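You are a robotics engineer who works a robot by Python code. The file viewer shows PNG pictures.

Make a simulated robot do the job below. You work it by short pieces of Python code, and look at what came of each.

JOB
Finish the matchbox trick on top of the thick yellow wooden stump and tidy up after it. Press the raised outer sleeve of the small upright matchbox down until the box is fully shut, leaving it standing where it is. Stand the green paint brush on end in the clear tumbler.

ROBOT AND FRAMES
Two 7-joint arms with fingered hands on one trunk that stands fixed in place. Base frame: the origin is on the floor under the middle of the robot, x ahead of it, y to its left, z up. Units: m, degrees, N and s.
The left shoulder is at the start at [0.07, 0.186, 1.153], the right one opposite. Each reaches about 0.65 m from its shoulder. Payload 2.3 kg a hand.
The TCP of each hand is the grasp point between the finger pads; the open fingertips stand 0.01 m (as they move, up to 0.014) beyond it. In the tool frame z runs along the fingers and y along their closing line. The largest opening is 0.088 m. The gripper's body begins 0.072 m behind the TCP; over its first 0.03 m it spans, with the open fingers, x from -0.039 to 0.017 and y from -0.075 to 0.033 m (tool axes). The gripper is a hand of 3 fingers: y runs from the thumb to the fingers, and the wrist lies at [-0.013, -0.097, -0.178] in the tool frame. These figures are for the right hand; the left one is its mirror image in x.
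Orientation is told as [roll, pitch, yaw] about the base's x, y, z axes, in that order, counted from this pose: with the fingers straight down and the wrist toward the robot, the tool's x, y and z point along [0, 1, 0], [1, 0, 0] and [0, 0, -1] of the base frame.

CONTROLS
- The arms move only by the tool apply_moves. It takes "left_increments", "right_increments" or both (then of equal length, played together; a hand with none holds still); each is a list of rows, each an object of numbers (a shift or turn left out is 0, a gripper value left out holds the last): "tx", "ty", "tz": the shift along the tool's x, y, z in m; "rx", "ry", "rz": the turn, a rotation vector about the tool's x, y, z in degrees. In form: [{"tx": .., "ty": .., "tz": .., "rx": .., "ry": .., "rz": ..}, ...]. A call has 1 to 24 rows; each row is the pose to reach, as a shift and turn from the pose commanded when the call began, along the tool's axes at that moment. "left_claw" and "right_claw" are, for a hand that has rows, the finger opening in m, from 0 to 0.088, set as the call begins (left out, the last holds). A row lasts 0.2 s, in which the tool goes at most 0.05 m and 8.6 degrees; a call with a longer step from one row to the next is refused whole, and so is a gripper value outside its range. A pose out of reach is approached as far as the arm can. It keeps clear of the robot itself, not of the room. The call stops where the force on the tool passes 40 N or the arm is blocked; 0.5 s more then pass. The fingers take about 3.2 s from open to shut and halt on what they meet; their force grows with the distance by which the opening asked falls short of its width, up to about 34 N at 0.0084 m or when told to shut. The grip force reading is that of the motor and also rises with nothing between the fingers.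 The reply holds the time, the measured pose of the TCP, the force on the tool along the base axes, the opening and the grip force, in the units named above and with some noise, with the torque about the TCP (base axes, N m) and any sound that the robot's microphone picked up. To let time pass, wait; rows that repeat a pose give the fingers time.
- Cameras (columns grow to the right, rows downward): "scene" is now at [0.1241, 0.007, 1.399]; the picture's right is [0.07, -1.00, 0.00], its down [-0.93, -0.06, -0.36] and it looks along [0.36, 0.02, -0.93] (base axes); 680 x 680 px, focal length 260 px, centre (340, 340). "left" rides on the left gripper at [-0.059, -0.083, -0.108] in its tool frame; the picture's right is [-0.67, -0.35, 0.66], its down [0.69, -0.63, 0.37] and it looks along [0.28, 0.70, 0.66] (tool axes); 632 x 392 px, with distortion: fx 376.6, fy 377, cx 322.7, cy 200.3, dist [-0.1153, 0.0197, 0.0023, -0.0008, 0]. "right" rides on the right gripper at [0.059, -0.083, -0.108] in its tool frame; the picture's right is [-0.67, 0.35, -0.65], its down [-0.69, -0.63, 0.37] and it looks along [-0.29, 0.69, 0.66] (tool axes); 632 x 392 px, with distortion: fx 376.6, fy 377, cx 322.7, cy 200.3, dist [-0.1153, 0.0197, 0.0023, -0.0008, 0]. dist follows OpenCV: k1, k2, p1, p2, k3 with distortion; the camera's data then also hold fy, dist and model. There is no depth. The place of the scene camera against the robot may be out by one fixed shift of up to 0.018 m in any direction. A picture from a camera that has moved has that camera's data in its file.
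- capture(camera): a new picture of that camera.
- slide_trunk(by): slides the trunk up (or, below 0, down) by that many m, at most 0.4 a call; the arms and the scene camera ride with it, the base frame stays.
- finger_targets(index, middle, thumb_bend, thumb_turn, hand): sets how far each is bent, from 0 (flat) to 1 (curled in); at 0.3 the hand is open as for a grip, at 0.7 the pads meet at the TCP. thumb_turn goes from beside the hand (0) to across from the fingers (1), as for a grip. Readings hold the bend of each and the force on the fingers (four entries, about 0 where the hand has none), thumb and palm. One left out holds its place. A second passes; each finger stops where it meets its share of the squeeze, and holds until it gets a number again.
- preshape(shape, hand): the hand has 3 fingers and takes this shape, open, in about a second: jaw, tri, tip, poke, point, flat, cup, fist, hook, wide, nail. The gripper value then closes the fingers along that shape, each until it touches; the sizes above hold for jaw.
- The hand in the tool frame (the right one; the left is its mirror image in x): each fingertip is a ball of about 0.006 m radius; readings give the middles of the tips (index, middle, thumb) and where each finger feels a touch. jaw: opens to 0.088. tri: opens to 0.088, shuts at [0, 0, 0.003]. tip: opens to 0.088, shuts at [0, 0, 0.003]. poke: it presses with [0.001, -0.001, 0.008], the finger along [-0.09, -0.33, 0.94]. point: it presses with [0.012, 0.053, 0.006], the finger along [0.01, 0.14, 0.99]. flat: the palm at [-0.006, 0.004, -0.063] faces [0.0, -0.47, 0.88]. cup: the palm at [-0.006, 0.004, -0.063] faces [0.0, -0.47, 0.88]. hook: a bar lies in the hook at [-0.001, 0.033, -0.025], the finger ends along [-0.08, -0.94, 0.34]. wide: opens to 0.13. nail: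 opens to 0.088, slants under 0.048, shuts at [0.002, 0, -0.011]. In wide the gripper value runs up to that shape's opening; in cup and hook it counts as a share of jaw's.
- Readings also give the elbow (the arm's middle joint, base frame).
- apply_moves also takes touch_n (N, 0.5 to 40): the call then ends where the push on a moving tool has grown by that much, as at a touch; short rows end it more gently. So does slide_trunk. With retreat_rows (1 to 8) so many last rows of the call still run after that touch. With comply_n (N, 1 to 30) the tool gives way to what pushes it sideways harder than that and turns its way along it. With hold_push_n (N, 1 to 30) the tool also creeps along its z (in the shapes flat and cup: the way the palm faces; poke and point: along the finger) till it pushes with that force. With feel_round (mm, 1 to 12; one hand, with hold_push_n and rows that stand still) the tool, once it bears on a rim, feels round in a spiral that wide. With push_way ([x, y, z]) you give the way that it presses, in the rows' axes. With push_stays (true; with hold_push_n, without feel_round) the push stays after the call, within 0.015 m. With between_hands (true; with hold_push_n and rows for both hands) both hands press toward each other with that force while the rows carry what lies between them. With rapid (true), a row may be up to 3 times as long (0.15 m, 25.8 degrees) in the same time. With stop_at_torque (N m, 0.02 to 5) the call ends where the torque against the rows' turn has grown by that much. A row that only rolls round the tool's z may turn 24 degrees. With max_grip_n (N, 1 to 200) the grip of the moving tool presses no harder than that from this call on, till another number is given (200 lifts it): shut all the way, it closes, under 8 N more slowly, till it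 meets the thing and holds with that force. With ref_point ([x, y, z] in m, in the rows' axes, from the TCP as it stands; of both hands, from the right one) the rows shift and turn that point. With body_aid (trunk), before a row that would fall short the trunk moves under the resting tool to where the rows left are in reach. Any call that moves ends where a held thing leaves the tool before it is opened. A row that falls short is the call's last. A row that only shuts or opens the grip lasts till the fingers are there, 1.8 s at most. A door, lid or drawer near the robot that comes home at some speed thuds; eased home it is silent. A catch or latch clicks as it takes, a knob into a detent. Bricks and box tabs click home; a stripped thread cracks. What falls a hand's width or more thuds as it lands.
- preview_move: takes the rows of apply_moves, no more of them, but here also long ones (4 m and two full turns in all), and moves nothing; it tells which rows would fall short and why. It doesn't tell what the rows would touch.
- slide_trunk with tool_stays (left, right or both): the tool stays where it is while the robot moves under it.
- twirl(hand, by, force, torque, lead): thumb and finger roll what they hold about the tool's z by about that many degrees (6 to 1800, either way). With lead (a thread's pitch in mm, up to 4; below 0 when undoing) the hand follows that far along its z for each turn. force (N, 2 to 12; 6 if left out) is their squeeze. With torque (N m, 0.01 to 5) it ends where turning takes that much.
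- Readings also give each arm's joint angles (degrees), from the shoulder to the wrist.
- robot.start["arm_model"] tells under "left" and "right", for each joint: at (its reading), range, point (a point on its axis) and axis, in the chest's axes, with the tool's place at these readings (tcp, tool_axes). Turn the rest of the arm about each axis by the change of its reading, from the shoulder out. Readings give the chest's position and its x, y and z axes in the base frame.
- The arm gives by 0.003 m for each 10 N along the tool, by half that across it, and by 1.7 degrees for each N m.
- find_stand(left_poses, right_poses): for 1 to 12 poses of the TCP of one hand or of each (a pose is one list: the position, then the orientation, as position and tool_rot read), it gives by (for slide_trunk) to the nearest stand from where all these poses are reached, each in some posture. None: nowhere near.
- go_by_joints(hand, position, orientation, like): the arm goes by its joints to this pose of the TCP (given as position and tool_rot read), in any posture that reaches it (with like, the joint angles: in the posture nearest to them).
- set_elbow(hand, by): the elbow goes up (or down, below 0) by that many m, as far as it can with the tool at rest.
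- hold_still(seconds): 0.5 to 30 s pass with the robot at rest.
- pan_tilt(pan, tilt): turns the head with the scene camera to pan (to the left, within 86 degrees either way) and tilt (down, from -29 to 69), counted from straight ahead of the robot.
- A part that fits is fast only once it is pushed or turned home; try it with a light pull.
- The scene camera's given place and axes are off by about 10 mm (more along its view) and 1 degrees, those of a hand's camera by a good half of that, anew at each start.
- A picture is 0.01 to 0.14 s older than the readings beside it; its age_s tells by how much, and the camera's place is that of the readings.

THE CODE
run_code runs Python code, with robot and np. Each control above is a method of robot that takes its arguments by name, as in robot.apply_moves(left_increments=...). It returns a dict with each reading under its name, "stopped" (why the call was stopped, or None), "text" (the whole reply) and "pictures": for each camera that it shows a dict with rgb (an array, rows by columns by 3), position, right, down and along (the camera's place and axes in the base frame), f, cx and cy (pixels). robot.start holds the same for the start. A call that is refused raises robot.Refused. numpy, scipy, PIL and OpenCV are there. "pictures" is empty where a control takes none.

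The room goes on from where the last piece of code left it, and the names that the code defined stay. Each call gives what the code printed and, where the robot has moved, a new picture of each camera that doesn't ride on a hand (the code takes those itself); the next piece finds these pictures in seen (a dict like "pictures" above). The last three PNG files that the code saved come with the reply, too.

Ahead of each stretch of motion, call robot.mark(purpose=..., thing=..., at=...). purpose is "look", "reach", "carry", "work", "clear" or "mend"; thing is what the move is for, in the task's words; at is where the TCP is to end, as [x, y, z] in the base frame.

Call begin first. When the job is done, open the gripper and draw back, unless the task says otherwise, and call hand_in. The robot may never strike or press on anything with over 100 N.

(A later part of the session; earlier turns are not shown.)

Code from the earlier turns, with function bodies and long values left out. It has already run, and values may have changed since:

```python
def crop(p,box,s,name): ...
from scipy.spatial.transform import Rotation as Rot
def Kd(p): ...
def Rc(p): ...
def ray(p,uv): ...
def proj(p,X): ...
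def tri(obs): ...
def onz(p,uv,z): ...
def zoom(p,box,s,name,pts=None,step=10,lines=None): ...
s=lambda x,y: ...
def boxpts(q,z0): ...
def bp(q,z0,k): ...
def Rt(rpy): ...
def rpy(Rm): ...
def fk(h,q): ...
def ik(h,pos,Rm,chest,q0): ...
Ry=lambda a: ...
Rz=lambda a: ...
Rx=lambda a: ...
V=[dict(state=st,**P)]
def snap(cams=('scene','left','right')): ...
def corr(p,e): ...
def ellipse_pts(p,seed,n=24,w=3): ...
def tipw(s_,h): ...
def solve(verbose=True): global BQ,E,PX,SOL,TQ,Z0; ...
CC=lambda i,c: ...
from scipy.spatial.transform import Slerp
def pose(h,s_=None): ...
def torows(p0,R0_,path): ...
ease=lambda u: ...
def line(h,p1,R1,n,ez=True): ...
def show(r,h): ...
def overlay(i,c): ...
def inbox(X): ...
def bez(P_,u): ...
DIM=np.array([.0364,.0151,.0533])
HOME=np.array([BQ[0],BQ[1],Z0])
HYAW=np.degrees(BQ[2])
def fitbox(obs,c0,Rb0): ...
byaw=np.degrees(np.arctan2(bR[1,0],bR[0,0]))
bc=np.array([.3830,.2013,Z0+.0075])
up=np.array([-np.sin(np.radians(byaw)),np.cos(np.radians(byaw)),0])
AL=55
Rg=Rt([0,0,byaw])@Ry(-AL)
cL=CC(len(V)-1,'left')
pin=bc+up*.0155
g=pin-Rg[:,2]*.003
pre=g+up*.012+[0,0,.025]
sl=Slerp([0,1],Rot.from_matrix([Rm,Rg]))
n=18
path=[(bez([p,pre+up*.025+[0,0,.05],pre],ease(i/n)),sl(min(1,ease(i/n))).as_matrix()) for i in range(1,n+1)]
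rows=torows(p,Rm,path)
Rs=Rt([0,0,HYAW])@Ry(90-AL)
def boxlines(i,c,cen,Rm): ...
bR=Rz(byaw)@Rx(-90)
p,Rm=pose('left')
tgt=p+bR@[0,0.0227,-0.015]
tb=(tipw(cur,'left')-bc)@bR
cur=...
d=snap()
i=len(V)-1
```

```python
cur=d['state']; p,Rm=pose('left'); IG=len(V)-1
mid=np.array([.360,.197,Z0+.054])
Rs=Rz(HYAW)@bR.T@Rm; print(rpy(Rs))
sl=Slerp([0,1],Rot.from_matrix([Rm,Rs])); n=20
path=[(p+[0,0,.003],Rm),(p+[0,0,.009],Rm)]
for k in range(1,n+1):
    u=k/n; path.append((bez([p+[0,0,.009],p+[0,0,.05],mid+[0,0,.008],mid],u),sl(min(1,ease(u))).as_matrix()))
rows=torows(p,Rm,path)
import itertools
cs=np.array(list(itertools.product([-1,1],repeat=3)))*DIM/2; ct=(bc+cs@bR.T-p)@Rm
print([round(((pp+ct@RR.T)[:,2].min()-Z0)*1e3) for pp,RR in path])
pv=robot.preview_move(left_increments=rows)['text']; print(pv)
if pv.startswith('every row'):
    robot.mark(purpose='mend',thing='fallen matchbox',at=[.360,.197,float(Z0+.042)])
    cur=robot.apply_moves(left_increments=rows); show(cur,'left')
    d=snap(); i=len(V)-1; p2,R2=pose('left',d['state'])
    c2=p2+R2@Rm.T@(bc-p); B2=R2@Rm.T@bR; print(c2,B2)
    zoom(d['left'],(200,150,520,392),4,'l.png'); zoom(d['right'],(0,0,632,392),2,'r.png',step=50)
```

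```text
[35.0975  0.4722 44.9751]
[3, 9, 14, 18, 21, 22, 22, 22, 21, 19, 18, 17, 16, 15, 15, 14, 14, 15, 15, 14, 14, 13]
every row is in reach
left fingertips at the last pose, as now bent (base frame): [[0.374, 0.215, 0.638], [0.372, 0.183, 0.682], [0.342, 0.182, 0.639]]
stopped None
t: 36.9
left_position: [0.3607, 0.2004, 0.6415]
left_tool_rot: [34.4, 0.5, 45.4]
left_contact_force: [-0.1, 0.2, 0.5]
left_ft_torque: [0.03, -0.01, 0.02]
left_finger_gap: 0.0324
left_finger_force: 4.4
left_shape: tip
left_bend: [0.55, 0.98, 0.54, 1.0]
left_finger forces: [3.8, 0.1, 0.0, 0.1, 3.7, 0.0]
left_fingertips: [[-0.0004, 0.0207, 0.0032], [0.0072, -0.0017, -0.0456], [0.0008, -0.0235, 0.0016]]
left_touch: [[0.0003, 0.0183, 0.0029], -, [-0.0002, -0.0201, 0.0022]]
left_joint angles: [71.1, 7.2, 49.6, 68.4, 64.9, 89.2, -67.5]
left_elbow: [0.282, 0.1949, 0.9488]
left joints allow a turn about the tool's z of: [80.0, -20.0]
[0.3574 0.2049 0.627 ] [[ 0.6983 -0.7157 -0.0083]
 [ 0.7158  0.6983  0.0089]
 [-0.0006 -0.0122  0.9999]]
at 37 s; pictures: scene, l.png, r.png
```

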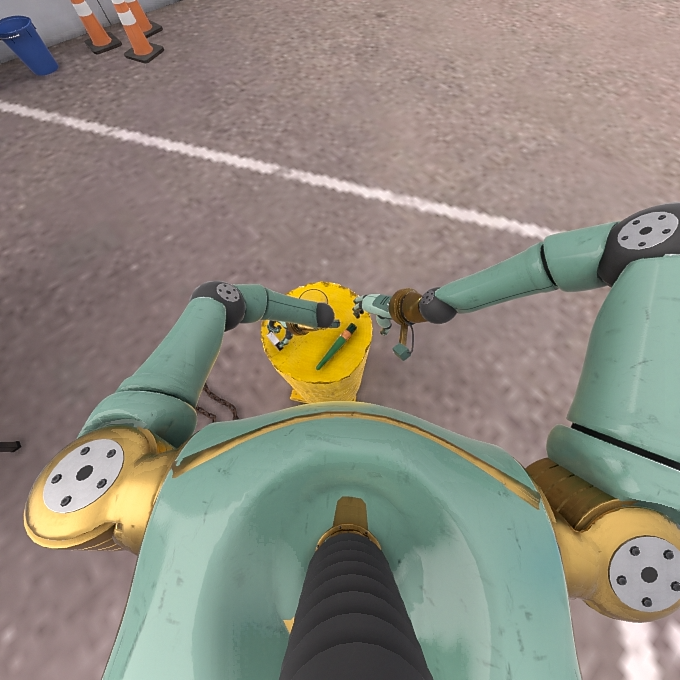

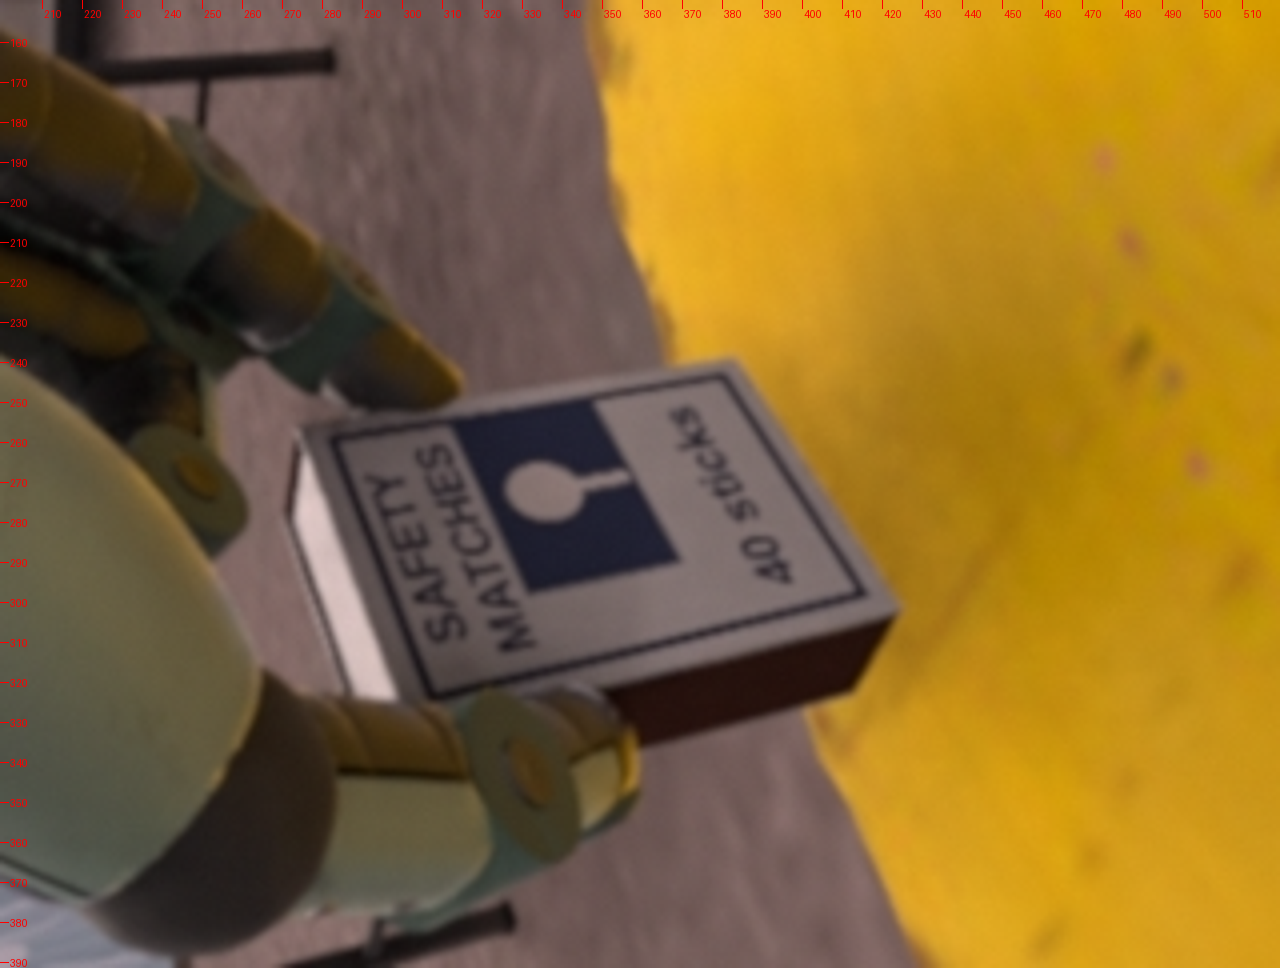

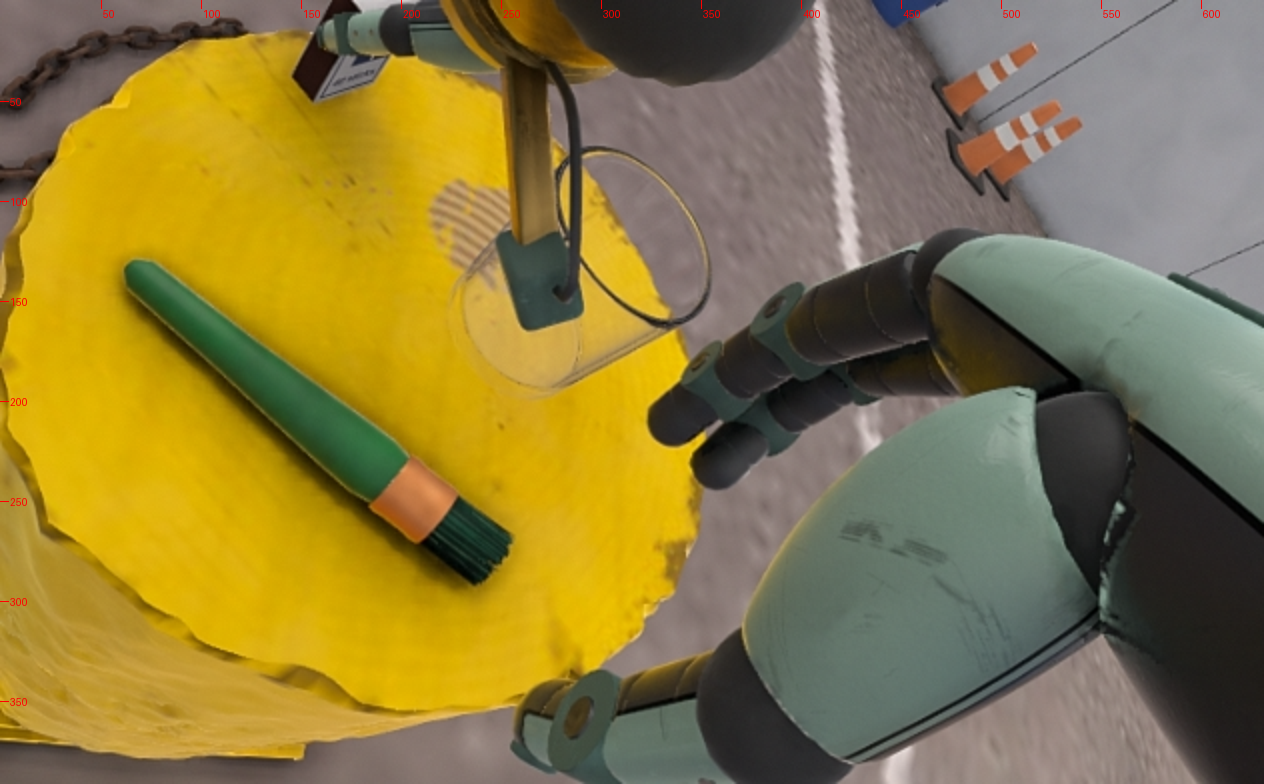

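```python
cur=d['state']; p,Rm=pose('left')
zs=[.003,.006,.009,.011,.012,.013,.0137,.0144,.015,.0156]
cur=robot.apply_moves(left_increments=torows(p,Rm,[(p-[0,0,z],Rm) for z in zs]),touch_n=1.8); show(cur,'left')
d=snap(); i=len(V)-1; p2,R2=pose('left',d['state']); pg,Rgg=pose('left',V[IG]['state'])
c2=p2+R2@Rgg.T@(bc-pg); B2=R2@Rgg.T@bR; print(c2,c2[2]-DIM[2]/2-Z0,B2)
zoom(d['left'],(200,150,520,392),4,'l.png'); zoom(d['right'],(120,0,230,80),10,'r.png'); zoom(d['scene'],(255,310,305,360),18,'a.png',step=5)
```

```text
stopped stopped in row 10 (left hand): the force on the tool changed by as much as was asked; the commanded pose now lies on the row's line, as far along as the tool got
t: 39.5
left_position: [0.3602, 0.1987, 0.6272]
left_tool_rot: [34.4, 0.5, 45.4]
left_contact_force: [0.3, -0.2, 1.1]
left_ft_torque: [-0.02, 0.01, 0.0]
left_finger_gap: 0.0324
left_finger_force: 4.6
left_shape: tip
left_bend: [0.56, 0.98, 0.55, 1.0]
left_finger forces: [3.6, 0.1, 0.1, 0.1, 3.6, 0.0]
left_fingertips: [[-0.0004, 0.0207, 0.0032], [0.0072, -0.0017, -0.0456], [-0.0001, -0.023, 0.0034]]
left_touch: [[0.0, 0.0167, 0.0033], -, [0.0004, -0.0201, 0.0024]]
left_joint angles: [68.2, 5.4, 49.0, 62.9, 64.4, 87.2, -69.0]
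left_elbow: [0.2752, 0.1895, 0.9402]
left joints allow a turn about the tool's z of: [80.0, -20.0]
stopped in row 10 (left hand): the force on the tool changed by as much as was asked; the commanded pose now lies on the row's line, as far along as the tool got
[0.3569 0.2032 0.6127] -0.00058387980136132 [[ 0.6983 -0.7157 -0.0083]
 [ 0.7158  0.6983  0.0089]
 [-0.0006 -0.0122  0.9999]]
at 39 s; pictures: scene, l.png, r.png, a.png
```

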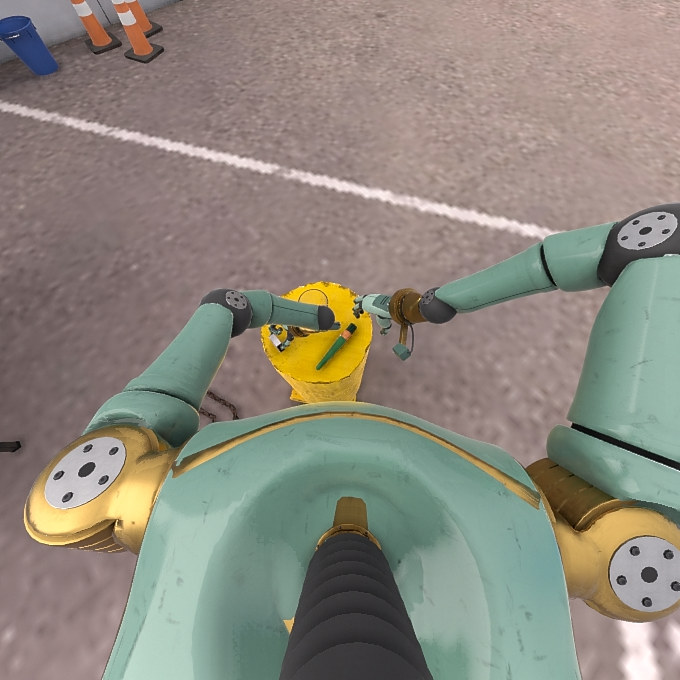

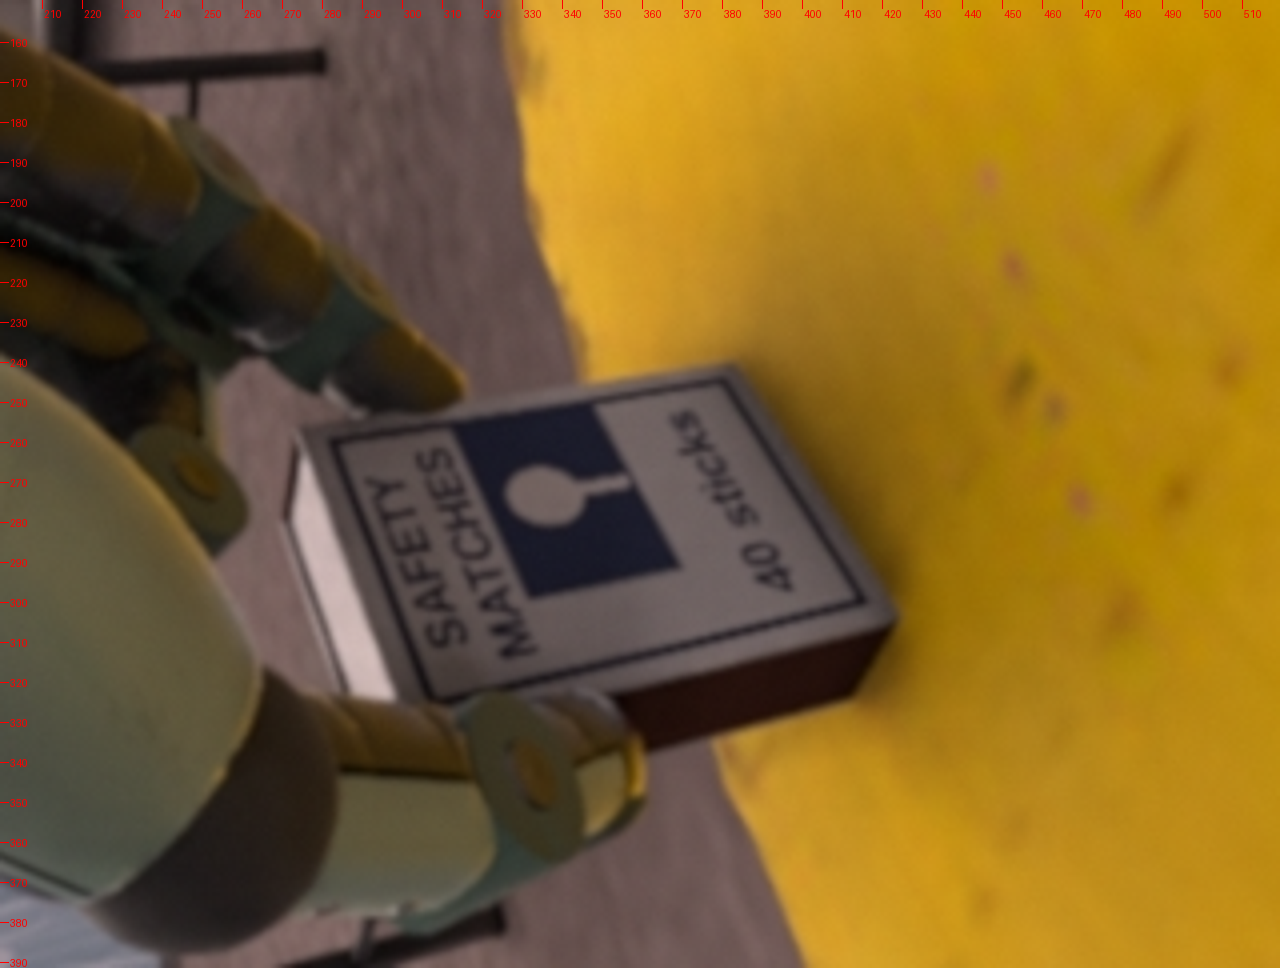

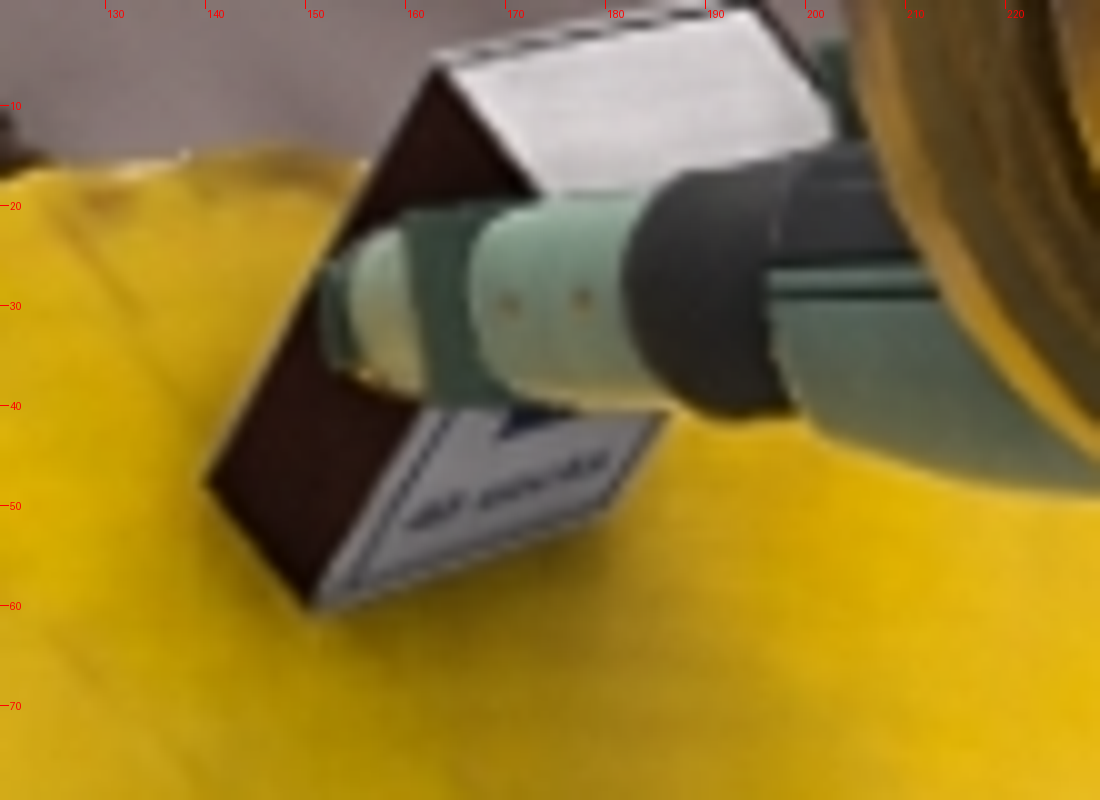

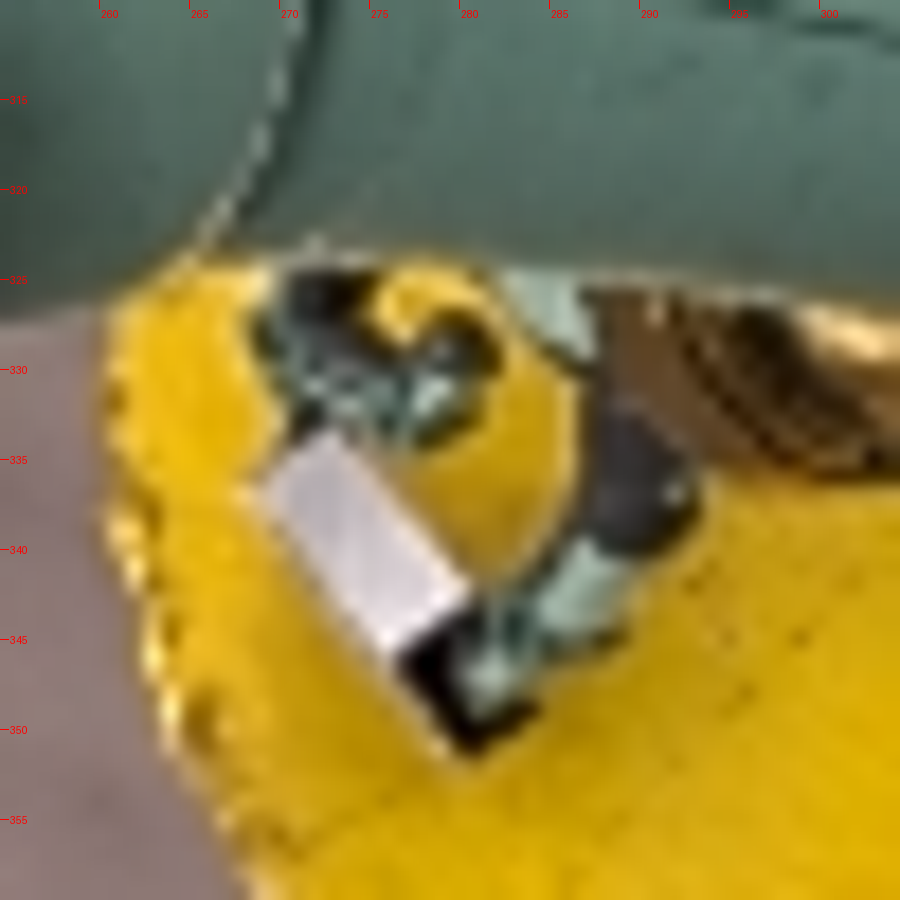

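```python
cur=robot.apply_moves(left_increments=[{}]*2,left_claw=0.058); show(cur,'left')
d=snap(); i=len(V)-1
zoom(d['left'],(200,150,520,392),4,'l.png'); zoom(d['right'],(120,0,230,80),10,'r.png'); zoom(d['scene'],(255,310,305,360),18,'a.png',step=5)
```

```text
stopped None
t: 40.8
left_position: [0.3603, 0.199, 0.6268]
left_tool_rot: [34.4, 0.5, 45.4]
left_contact_force: [0.4, -0.3, 0.3]
left_mean force: [-0.17, 0.13, 0.41]
left_ft_torque: [-0.02, 0.03, 0.02]
left_finger_gap: 0.0578
left_finger_force: 0.0
left_shape: tip
left_bend: [0.44, 0.93, 0.43, 1.0]
left_finger forces: [0.1, 0.1, 0.0, 0.0, 0.0, 0.1]
left_fingertips: [[-0.0002, 0.034, 0.003], [0.0074, -0.0038, -0.04], [0.0002, -0.0355, 0.0028]]
left_joint angles: [68.1, 5.4, 49.0, 62.9, 64.4, 87.2, -68.9]
left_elbow: [0.2752, 0.1895, 0.9402]
left joints allow a turn about the tool's z of: [80.0, -20.0]
at 41 s; pictures: scene, l.png, r.png, a.png
```

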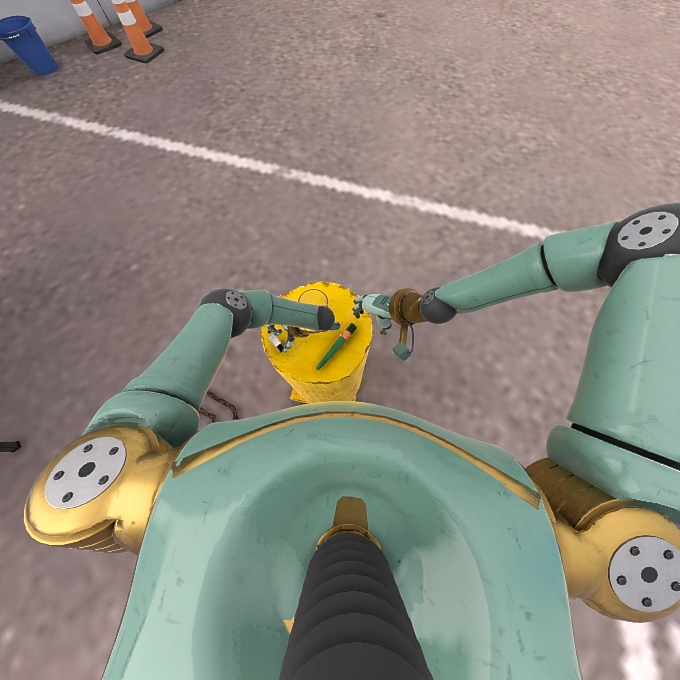

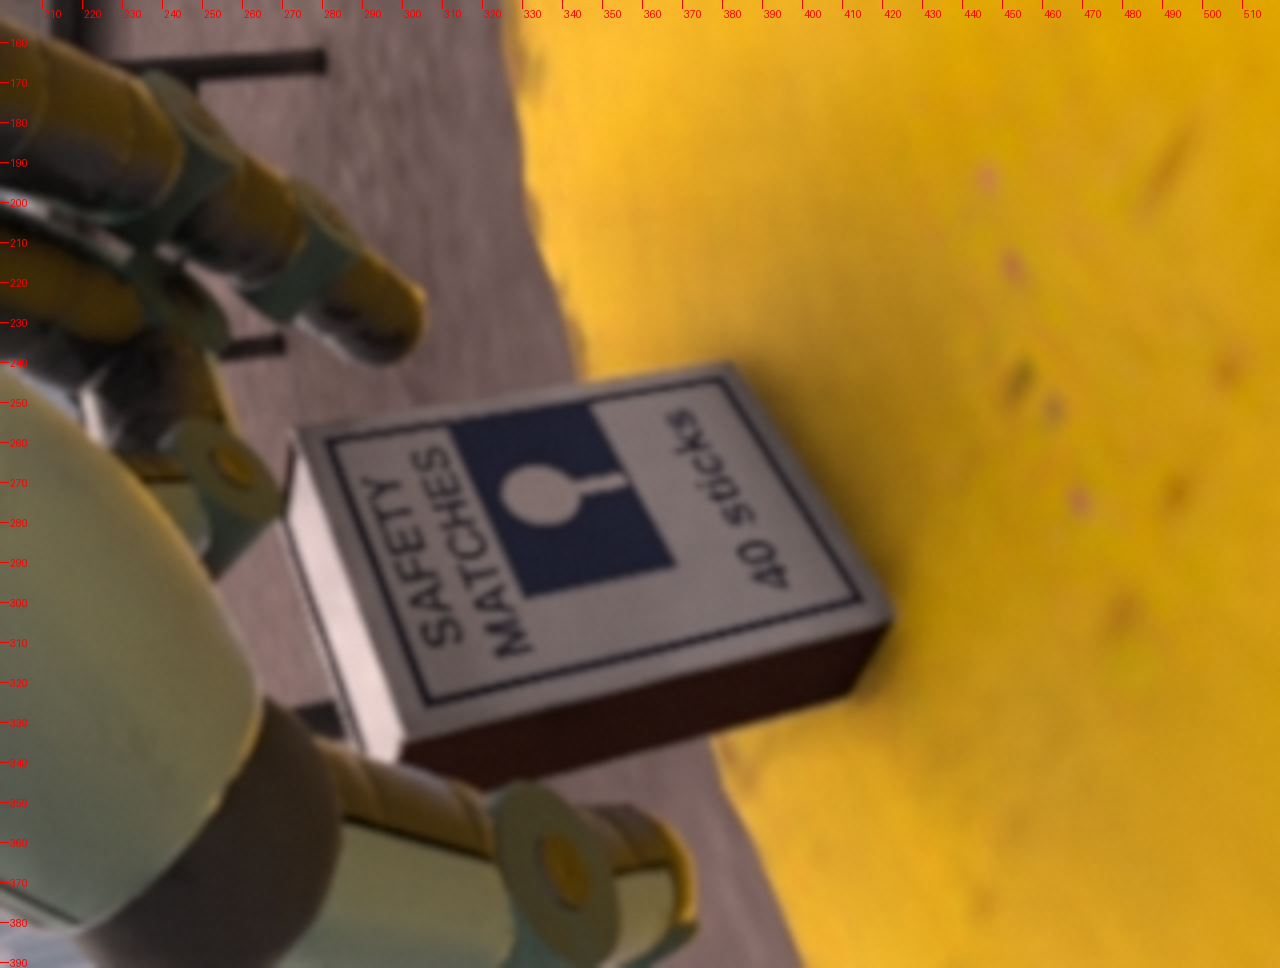

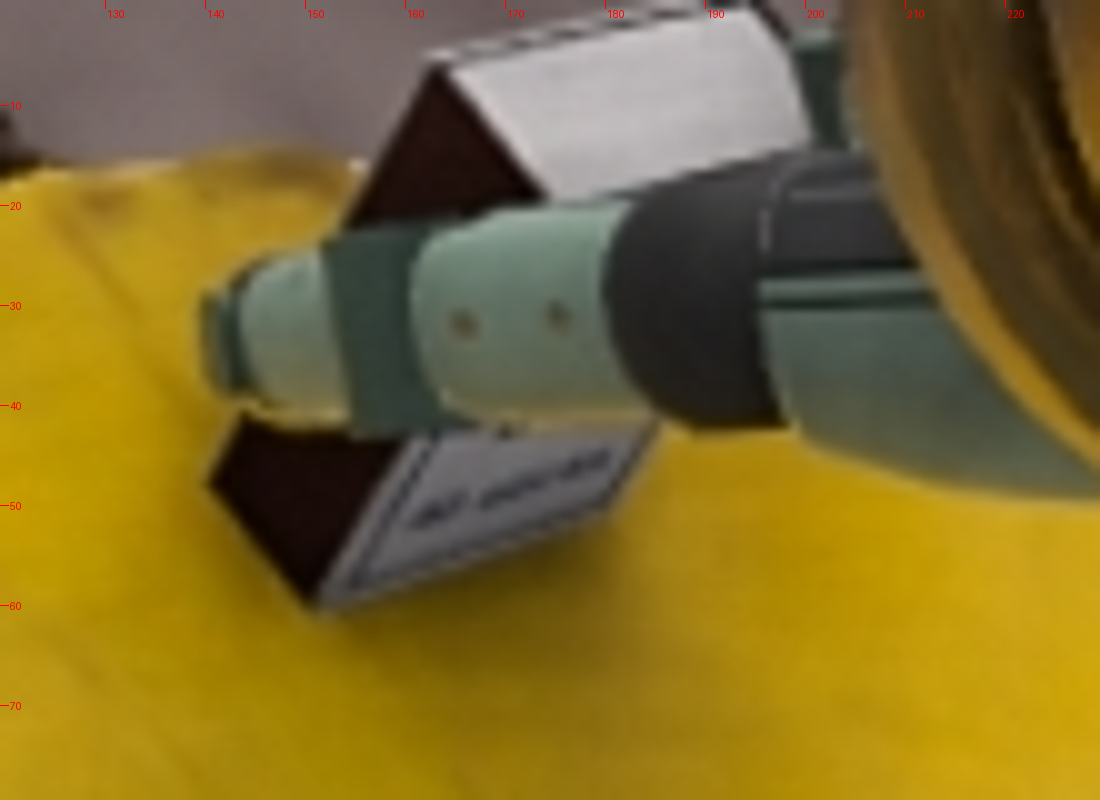

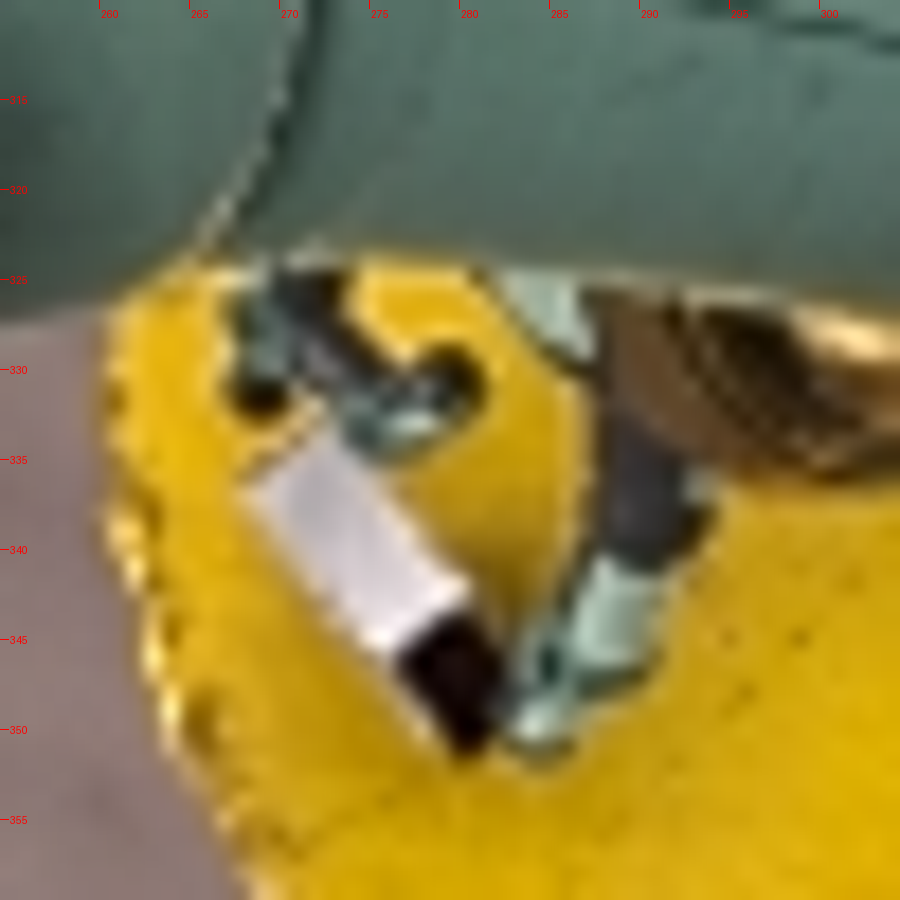

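```python
cur=d['state']; p,Rm=pose('left')
ob=[(i,'left',k,uv) for k,uv in [((1,-1,1),(272.7,256.5)),((-1,-1,1),(300,334.7)),((-1,-1,-1),(423.3,303.5)),((1,-1,-1),(382.5,239.2)),((-1,1,-1),(412.2,323.7)),((1,1,1),(269.5,280))]]
ob+=[(i,'right',k,uv) for k,uv in [((-1,1,1),(162.3,4.7)),((-1,1,-1),(139.3,47)),((-1,-1,-1),(151.2,61.3)),((1,-1,-1),(180.2,50.8))]]
c3,B3=fitbox(ob,c2,B2)
y3=np.degrees(np.arctan2(B3[1,0],B3[0,0]))
R3=Rt([0,0,y3])@Ry(-3); tgt=np.array([c3[0],c3[1],Z0+.0455])+R3[:,1]*.001
sl=Slerp([0,1],Rot.from_matrix([Rm,R3])); n=11
path=[(bez([p,tgt+[0,0,.004],tgt],k/n),sl(min(1,ease(k/n))).as_matrix()) for k in range(1,n+1)]
rows=torows(p,Rm,path); pv=robot.preview_move(left_increments=rows)['text']; print(pv,tgt)
if pv.startswith('every row') and np.linalg.norm(c3-c2)<.005:
    robot.mark(purpose='mend',thing='matchbox',at=list(map(float,tgt)))
    cur=robot.apply_moves(left_increments=rows); show(cur,'left')
    d=snap(); i=len(V)-1; print((tipw(d['state'],'left')-c3)@B3)
    zoom(d['left'],(200,150,520,392),4,'l.png',**boxlines(i,'left',c3,B3)); zoom(d['right'],(120,0,230,80),10,'r.png',**boxlines(i,'right',c3,B3))
```

```text
centre [0.3555 0.2043 0.6112] u [ 0.715   0.6991 -0.0025] n [-0.6991  0.7149 -0.0128] up [-0.0072  0.0109  0.9999] yaw 44.4 res 1.5
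every row is in reach
left fingertips at the last pose, as now bent (base frame): [[0.38, 0.228, 0.629], [0.348, 0.209, 0.671], [0.33, 0.179, 0.629]] [0.3562 0.205  0.6322]
stopped None
t: 43.9
left_position: [0.3554, 0.2053, 0.632]
left_tool_rot: [-2.1, 0.2, 44.5]
left_contact_force: [0.6, 0.1, -0.7]
left_ft_torque: [0.02, -0.02, -0.02]
left_finger_gap: 0.0578
left_finger_force: 0.1
left_shape: tip
left_bend: [0.44, 0.93, 0.43, 1.0]
left_finger forces: [0.1, 0.0, 0.0, 0.0, 0.0, 0.0]
left_fingertips: [[-0.0002, 0.034, 0.003], [0.0074, -0.0038, -0.04], [0.0002, -0.0345, 0.0032]]
left_joint angles: [75.1, 31.1, 43.5, 105.0, 28.2, 75.2, -26.4]
left_elbow: [0.2648, 0.2915, 0.9696]
left joints allow a turn about the tool's z of: [80.0, -260.0]
[[ 0.0346  0.0004  0.0177]
 [-0.0032  0.0089  0.0606]
 [-0.0339  0.0006  0.0176]]
at 44 s; pictures: scene, l.png, r.png
```

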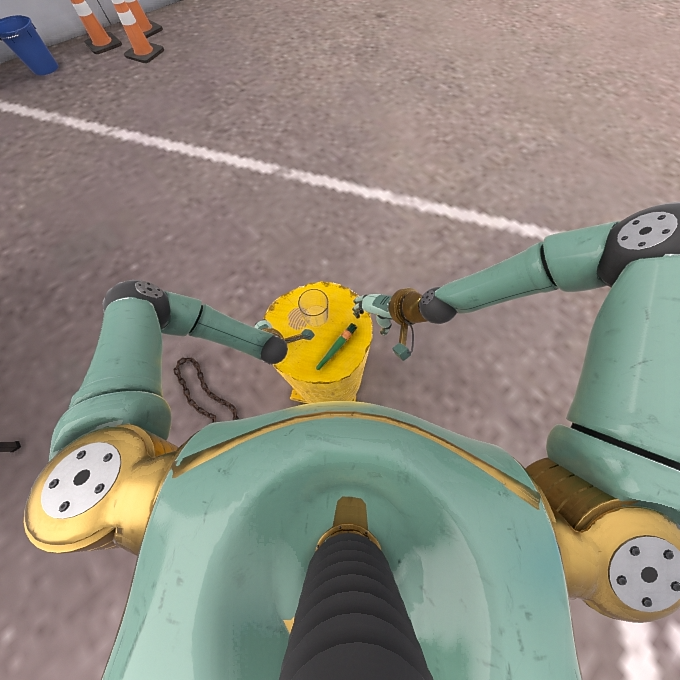

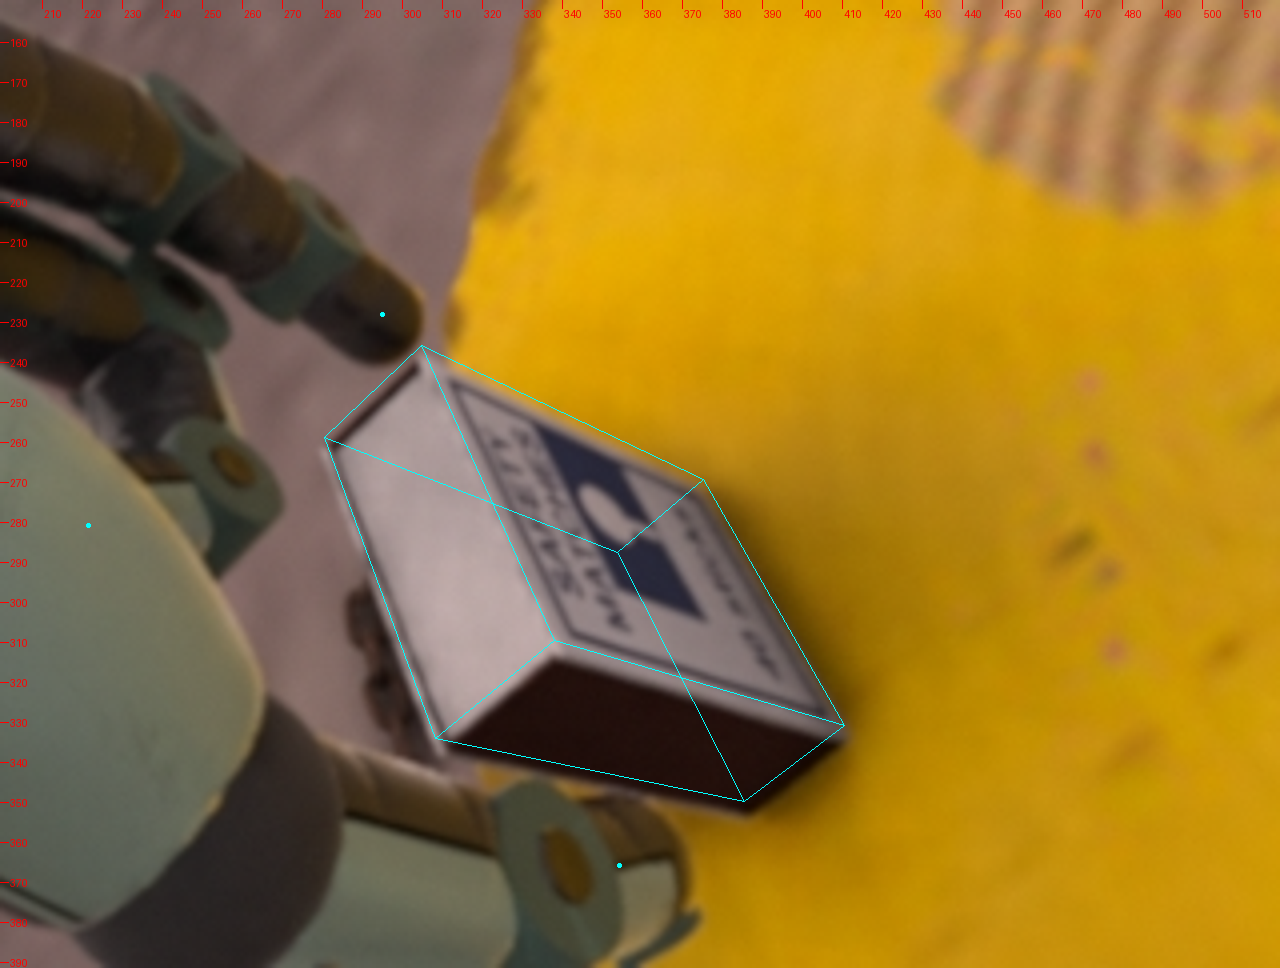

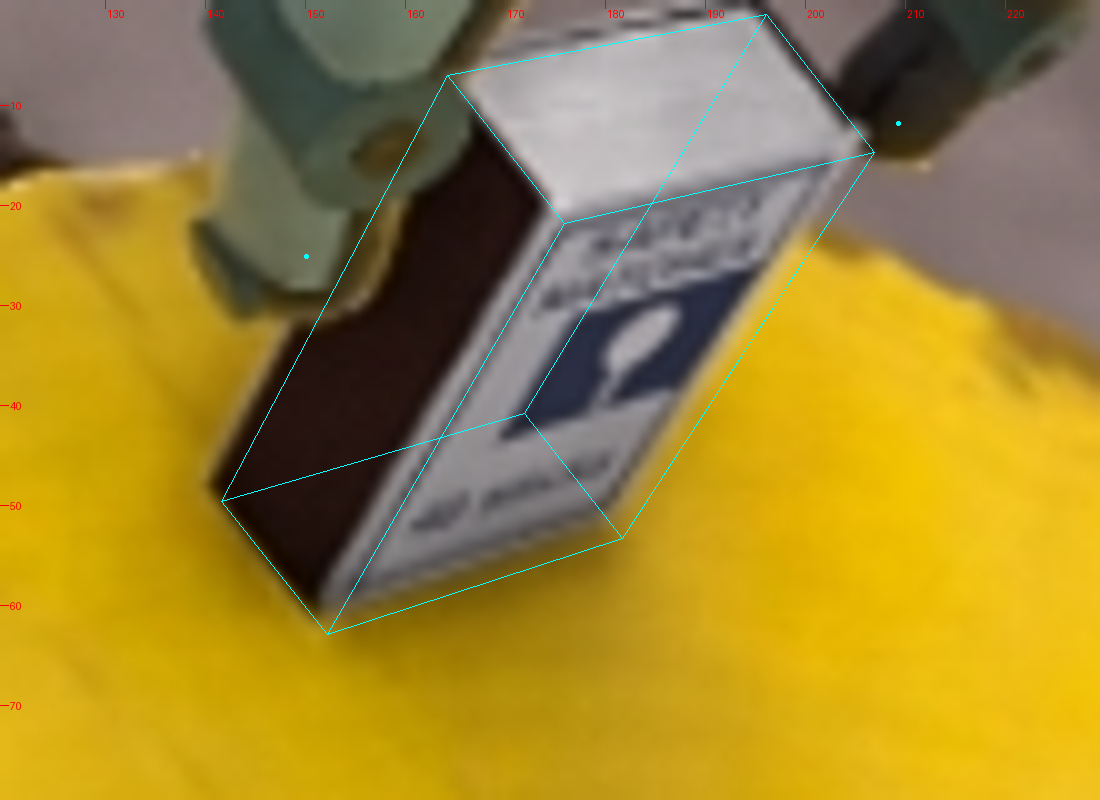

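```python
cur=robot.apply_moves(left_increments=[{'tx':.0008}]*4,left_claw=0.0,max_grip_n=4); show(cur,'left')
d=snap(); i=len(V)-1; print((tipw(d['state'],'left')-c3)@B3,d['state']['left_finger forces'])
zoom(d['left'],(200,150,520,392),4,'l.png'); zoom(d['right'],(120,0,230,80),10,'r.png')
```

```text
stopped None
t: 45.8
left_position: [0.3554, 0.2052, 0.632]
left_tool_rot: [-2.1, 0.2, 44.5]
left_contact_force: [-0.3, 0.0, 0.6]
left_mean force: [0.52, 0.33, -0.08]
left_ft_torque: [-0.03, 0.0, 0.01]
left_finger_gap: 0.0314
left_finger_force: 4.3
left_shape: tip
left_bend: [0.56, 0.97, 0.55, 1.0]
left_finger forces: [4.1, 0.0, 0.1, 0.1, 4.1, 0.0]
left_fingertips: [[0.0002, 0.0191, 0.0039], [0.0074, -0.0039, -0.045], [-0.0002, -0.0247, 0.0021]]
left_touch: [[-0.0002, 0.0157, 0.0025], -, [0.0005, -0.02, 0.0011]]
left_joint angles: [75.1, 31.1, 43.5, 105.0, 28.2, 75.2, -26.4]
left_elbow: [0.2648, 0.2915, 0.9696]
left joints allow a turn about the tool's z of: [80.0, -260.0]
[[ 0.0196  0.0006  0.0168]
 [-0.0034  0.009   0.0656]
 [-0.0242  0.0002  0.0187]] [4.1, 0.0, 0.1, 0.1, 4.1, 0.0]
at 46 s; pictures: scene, l.png, r.png
```

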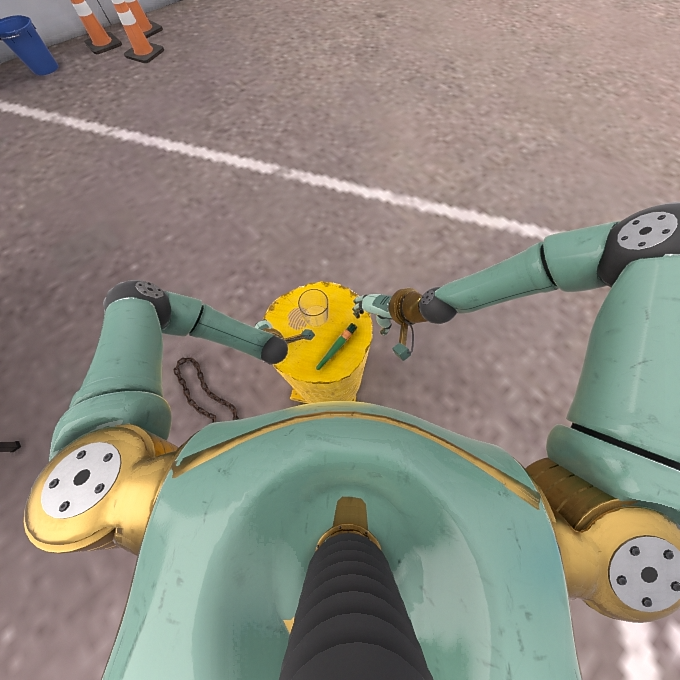

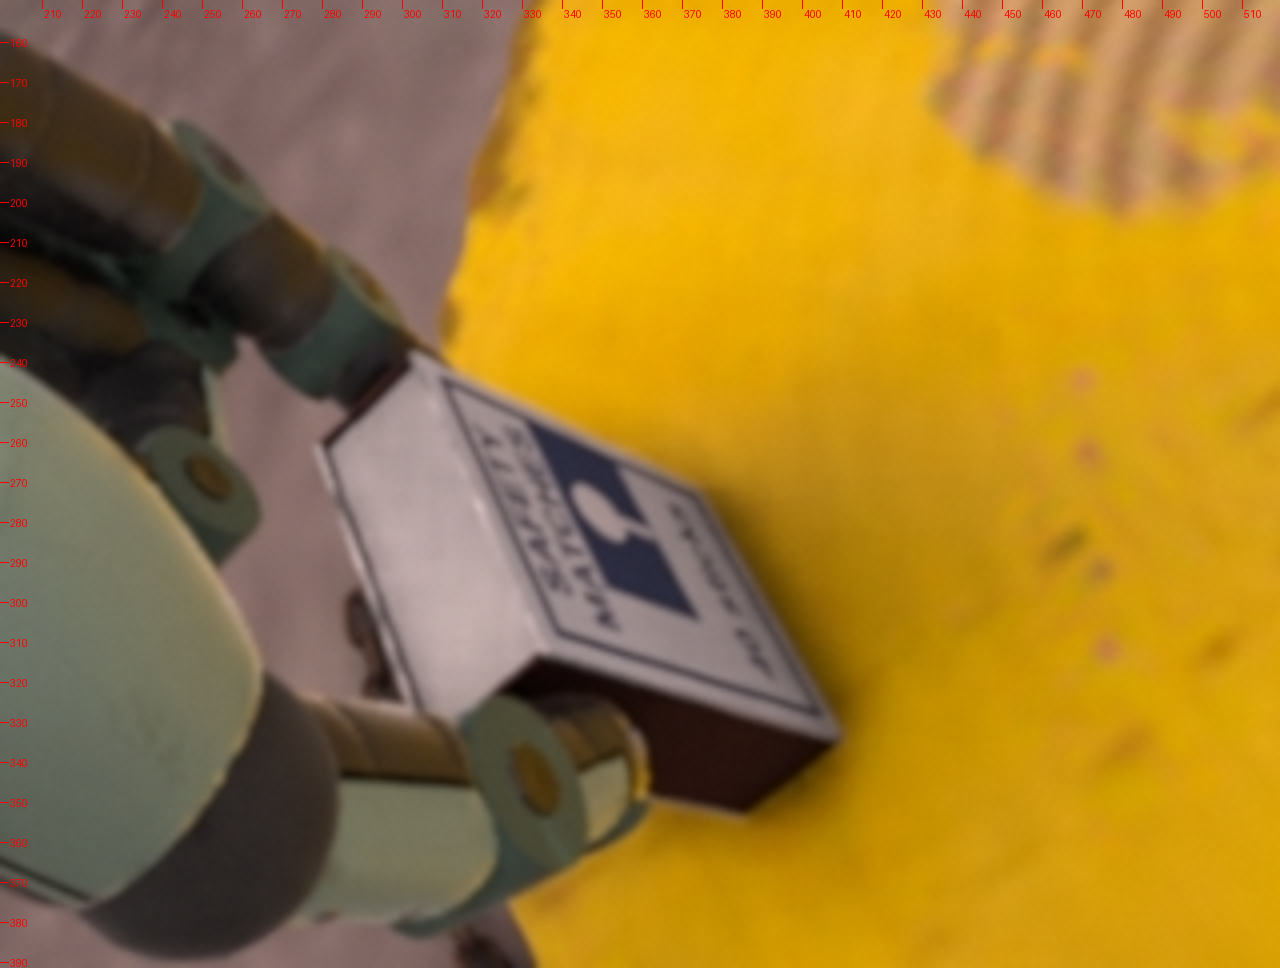

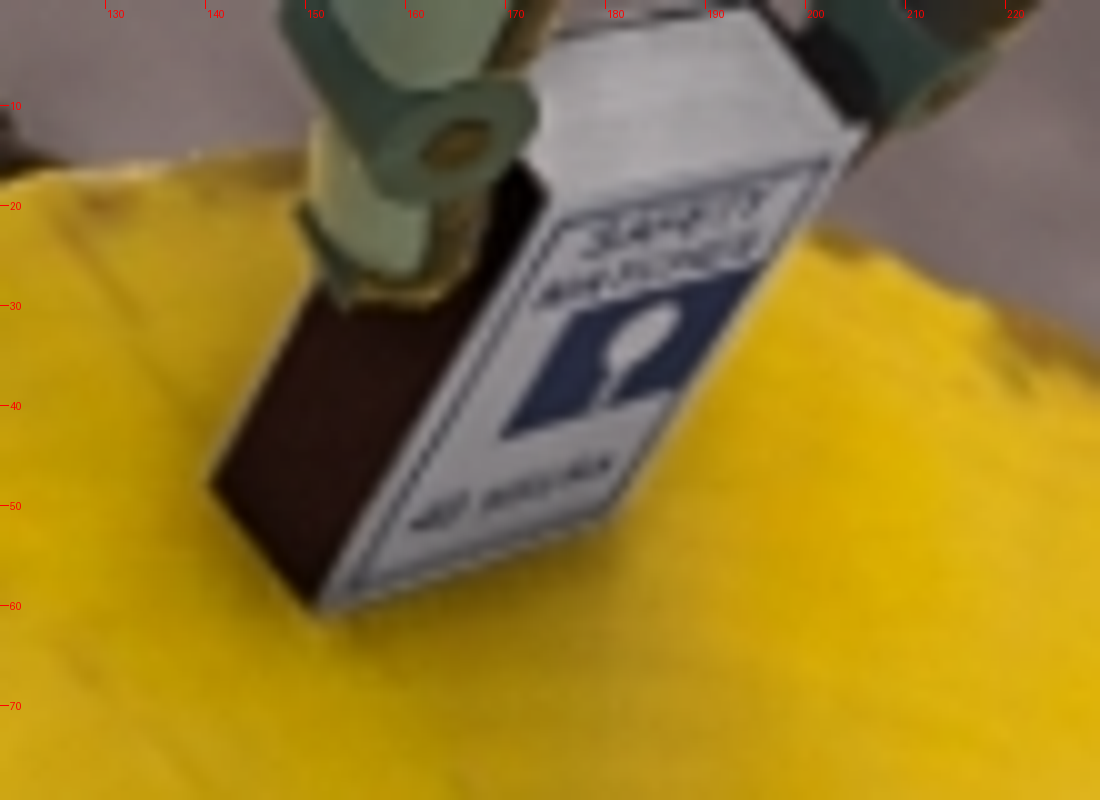

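```python
cur=d['state']; p,Rm=pose('left'); cR=CC(i,'right'); zg=p[2]
now=np.mean([onz(cR,uv,Z0) for uv in [(139.3,47.3),(151.3,61.5),(180.2,51.3)]],0); old=np.mean([onz(cR,uv,Z0) for uv in [(213,95),(222.9,107.2),(245.2,94.8)]],0)
dl=old-now; print(dl,HOME-c3)
tgt=p+dl+[0,0,.005]; R4=Rz(0.8)@Rm
sl=Slerp([0,1],Rot.from_matrix([Rm,R4])); n=12
path=[(bez([p,p+[0,0,.018],tgt+[0,0,.012],tgt],ease(k/n)),sl(min(1,ease(k/n))).as_matrix()) for k in range(1,n+1)]
robot.mark(purpose='mend',thing='matchbox back to its spot',at=list(map(float,p+dl)))
cur=robot.apply_moves(left_increments=torows(p,Rm,path)); show(cur,'left')
d=snap(); i=len(V)-1
hc=HOME+[0,0,DIM[2]/2]
zoom(d['left'],(200,150,520,392),4,'l.png'); zoom(d['right'],(190,10,330,120),9,'r.png',**boxlines(i,'right',hc+[0,0,.005],Rz(HYAW)))
```

```text
[ 0.0712 -0.0225  0.    ] [ 0.0685 -0.0255 -0.0246]
stopped None
t: 48.3
left_position: [0.4274, 0.1824, 0.6371]
left_tool_rot: [-2.6, 0.4, 44.8]
left_contact_force: [0.7, -0.1, 0.5]
left_ft_torque: [-0.02, -0.02, -0.01]
left_finger_gap: 0.0314
left_finger_force: 4.0
left_shape: tip
left_bend: [0.56, 0.97, 0.55, 1.0]
left_finger forces: [4.1, 0.1, 0.0, 0.0, 4.1, 0.0]
left_fingertips: [[0.0002, 0.0191, 0.0039], [0.0074, -0.0039, -0.045], [-0.0002, -0.0247, 0.0021]]
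left_touch: [[-0.0001, 0.0156, 0.0029], -, [0.0, -0.0198, 0.002]]
left_joint angles: [77.0, 22.4, 47.9, 85.8, 40.1, 65.8, -38.1]
left_elbow: [0.2801, 0.2602, 0.9726]
left joints allow a turn about the tool's z of: [130.0, -60.0]
at 48 s; pictures: scene, l.png, r.png
```

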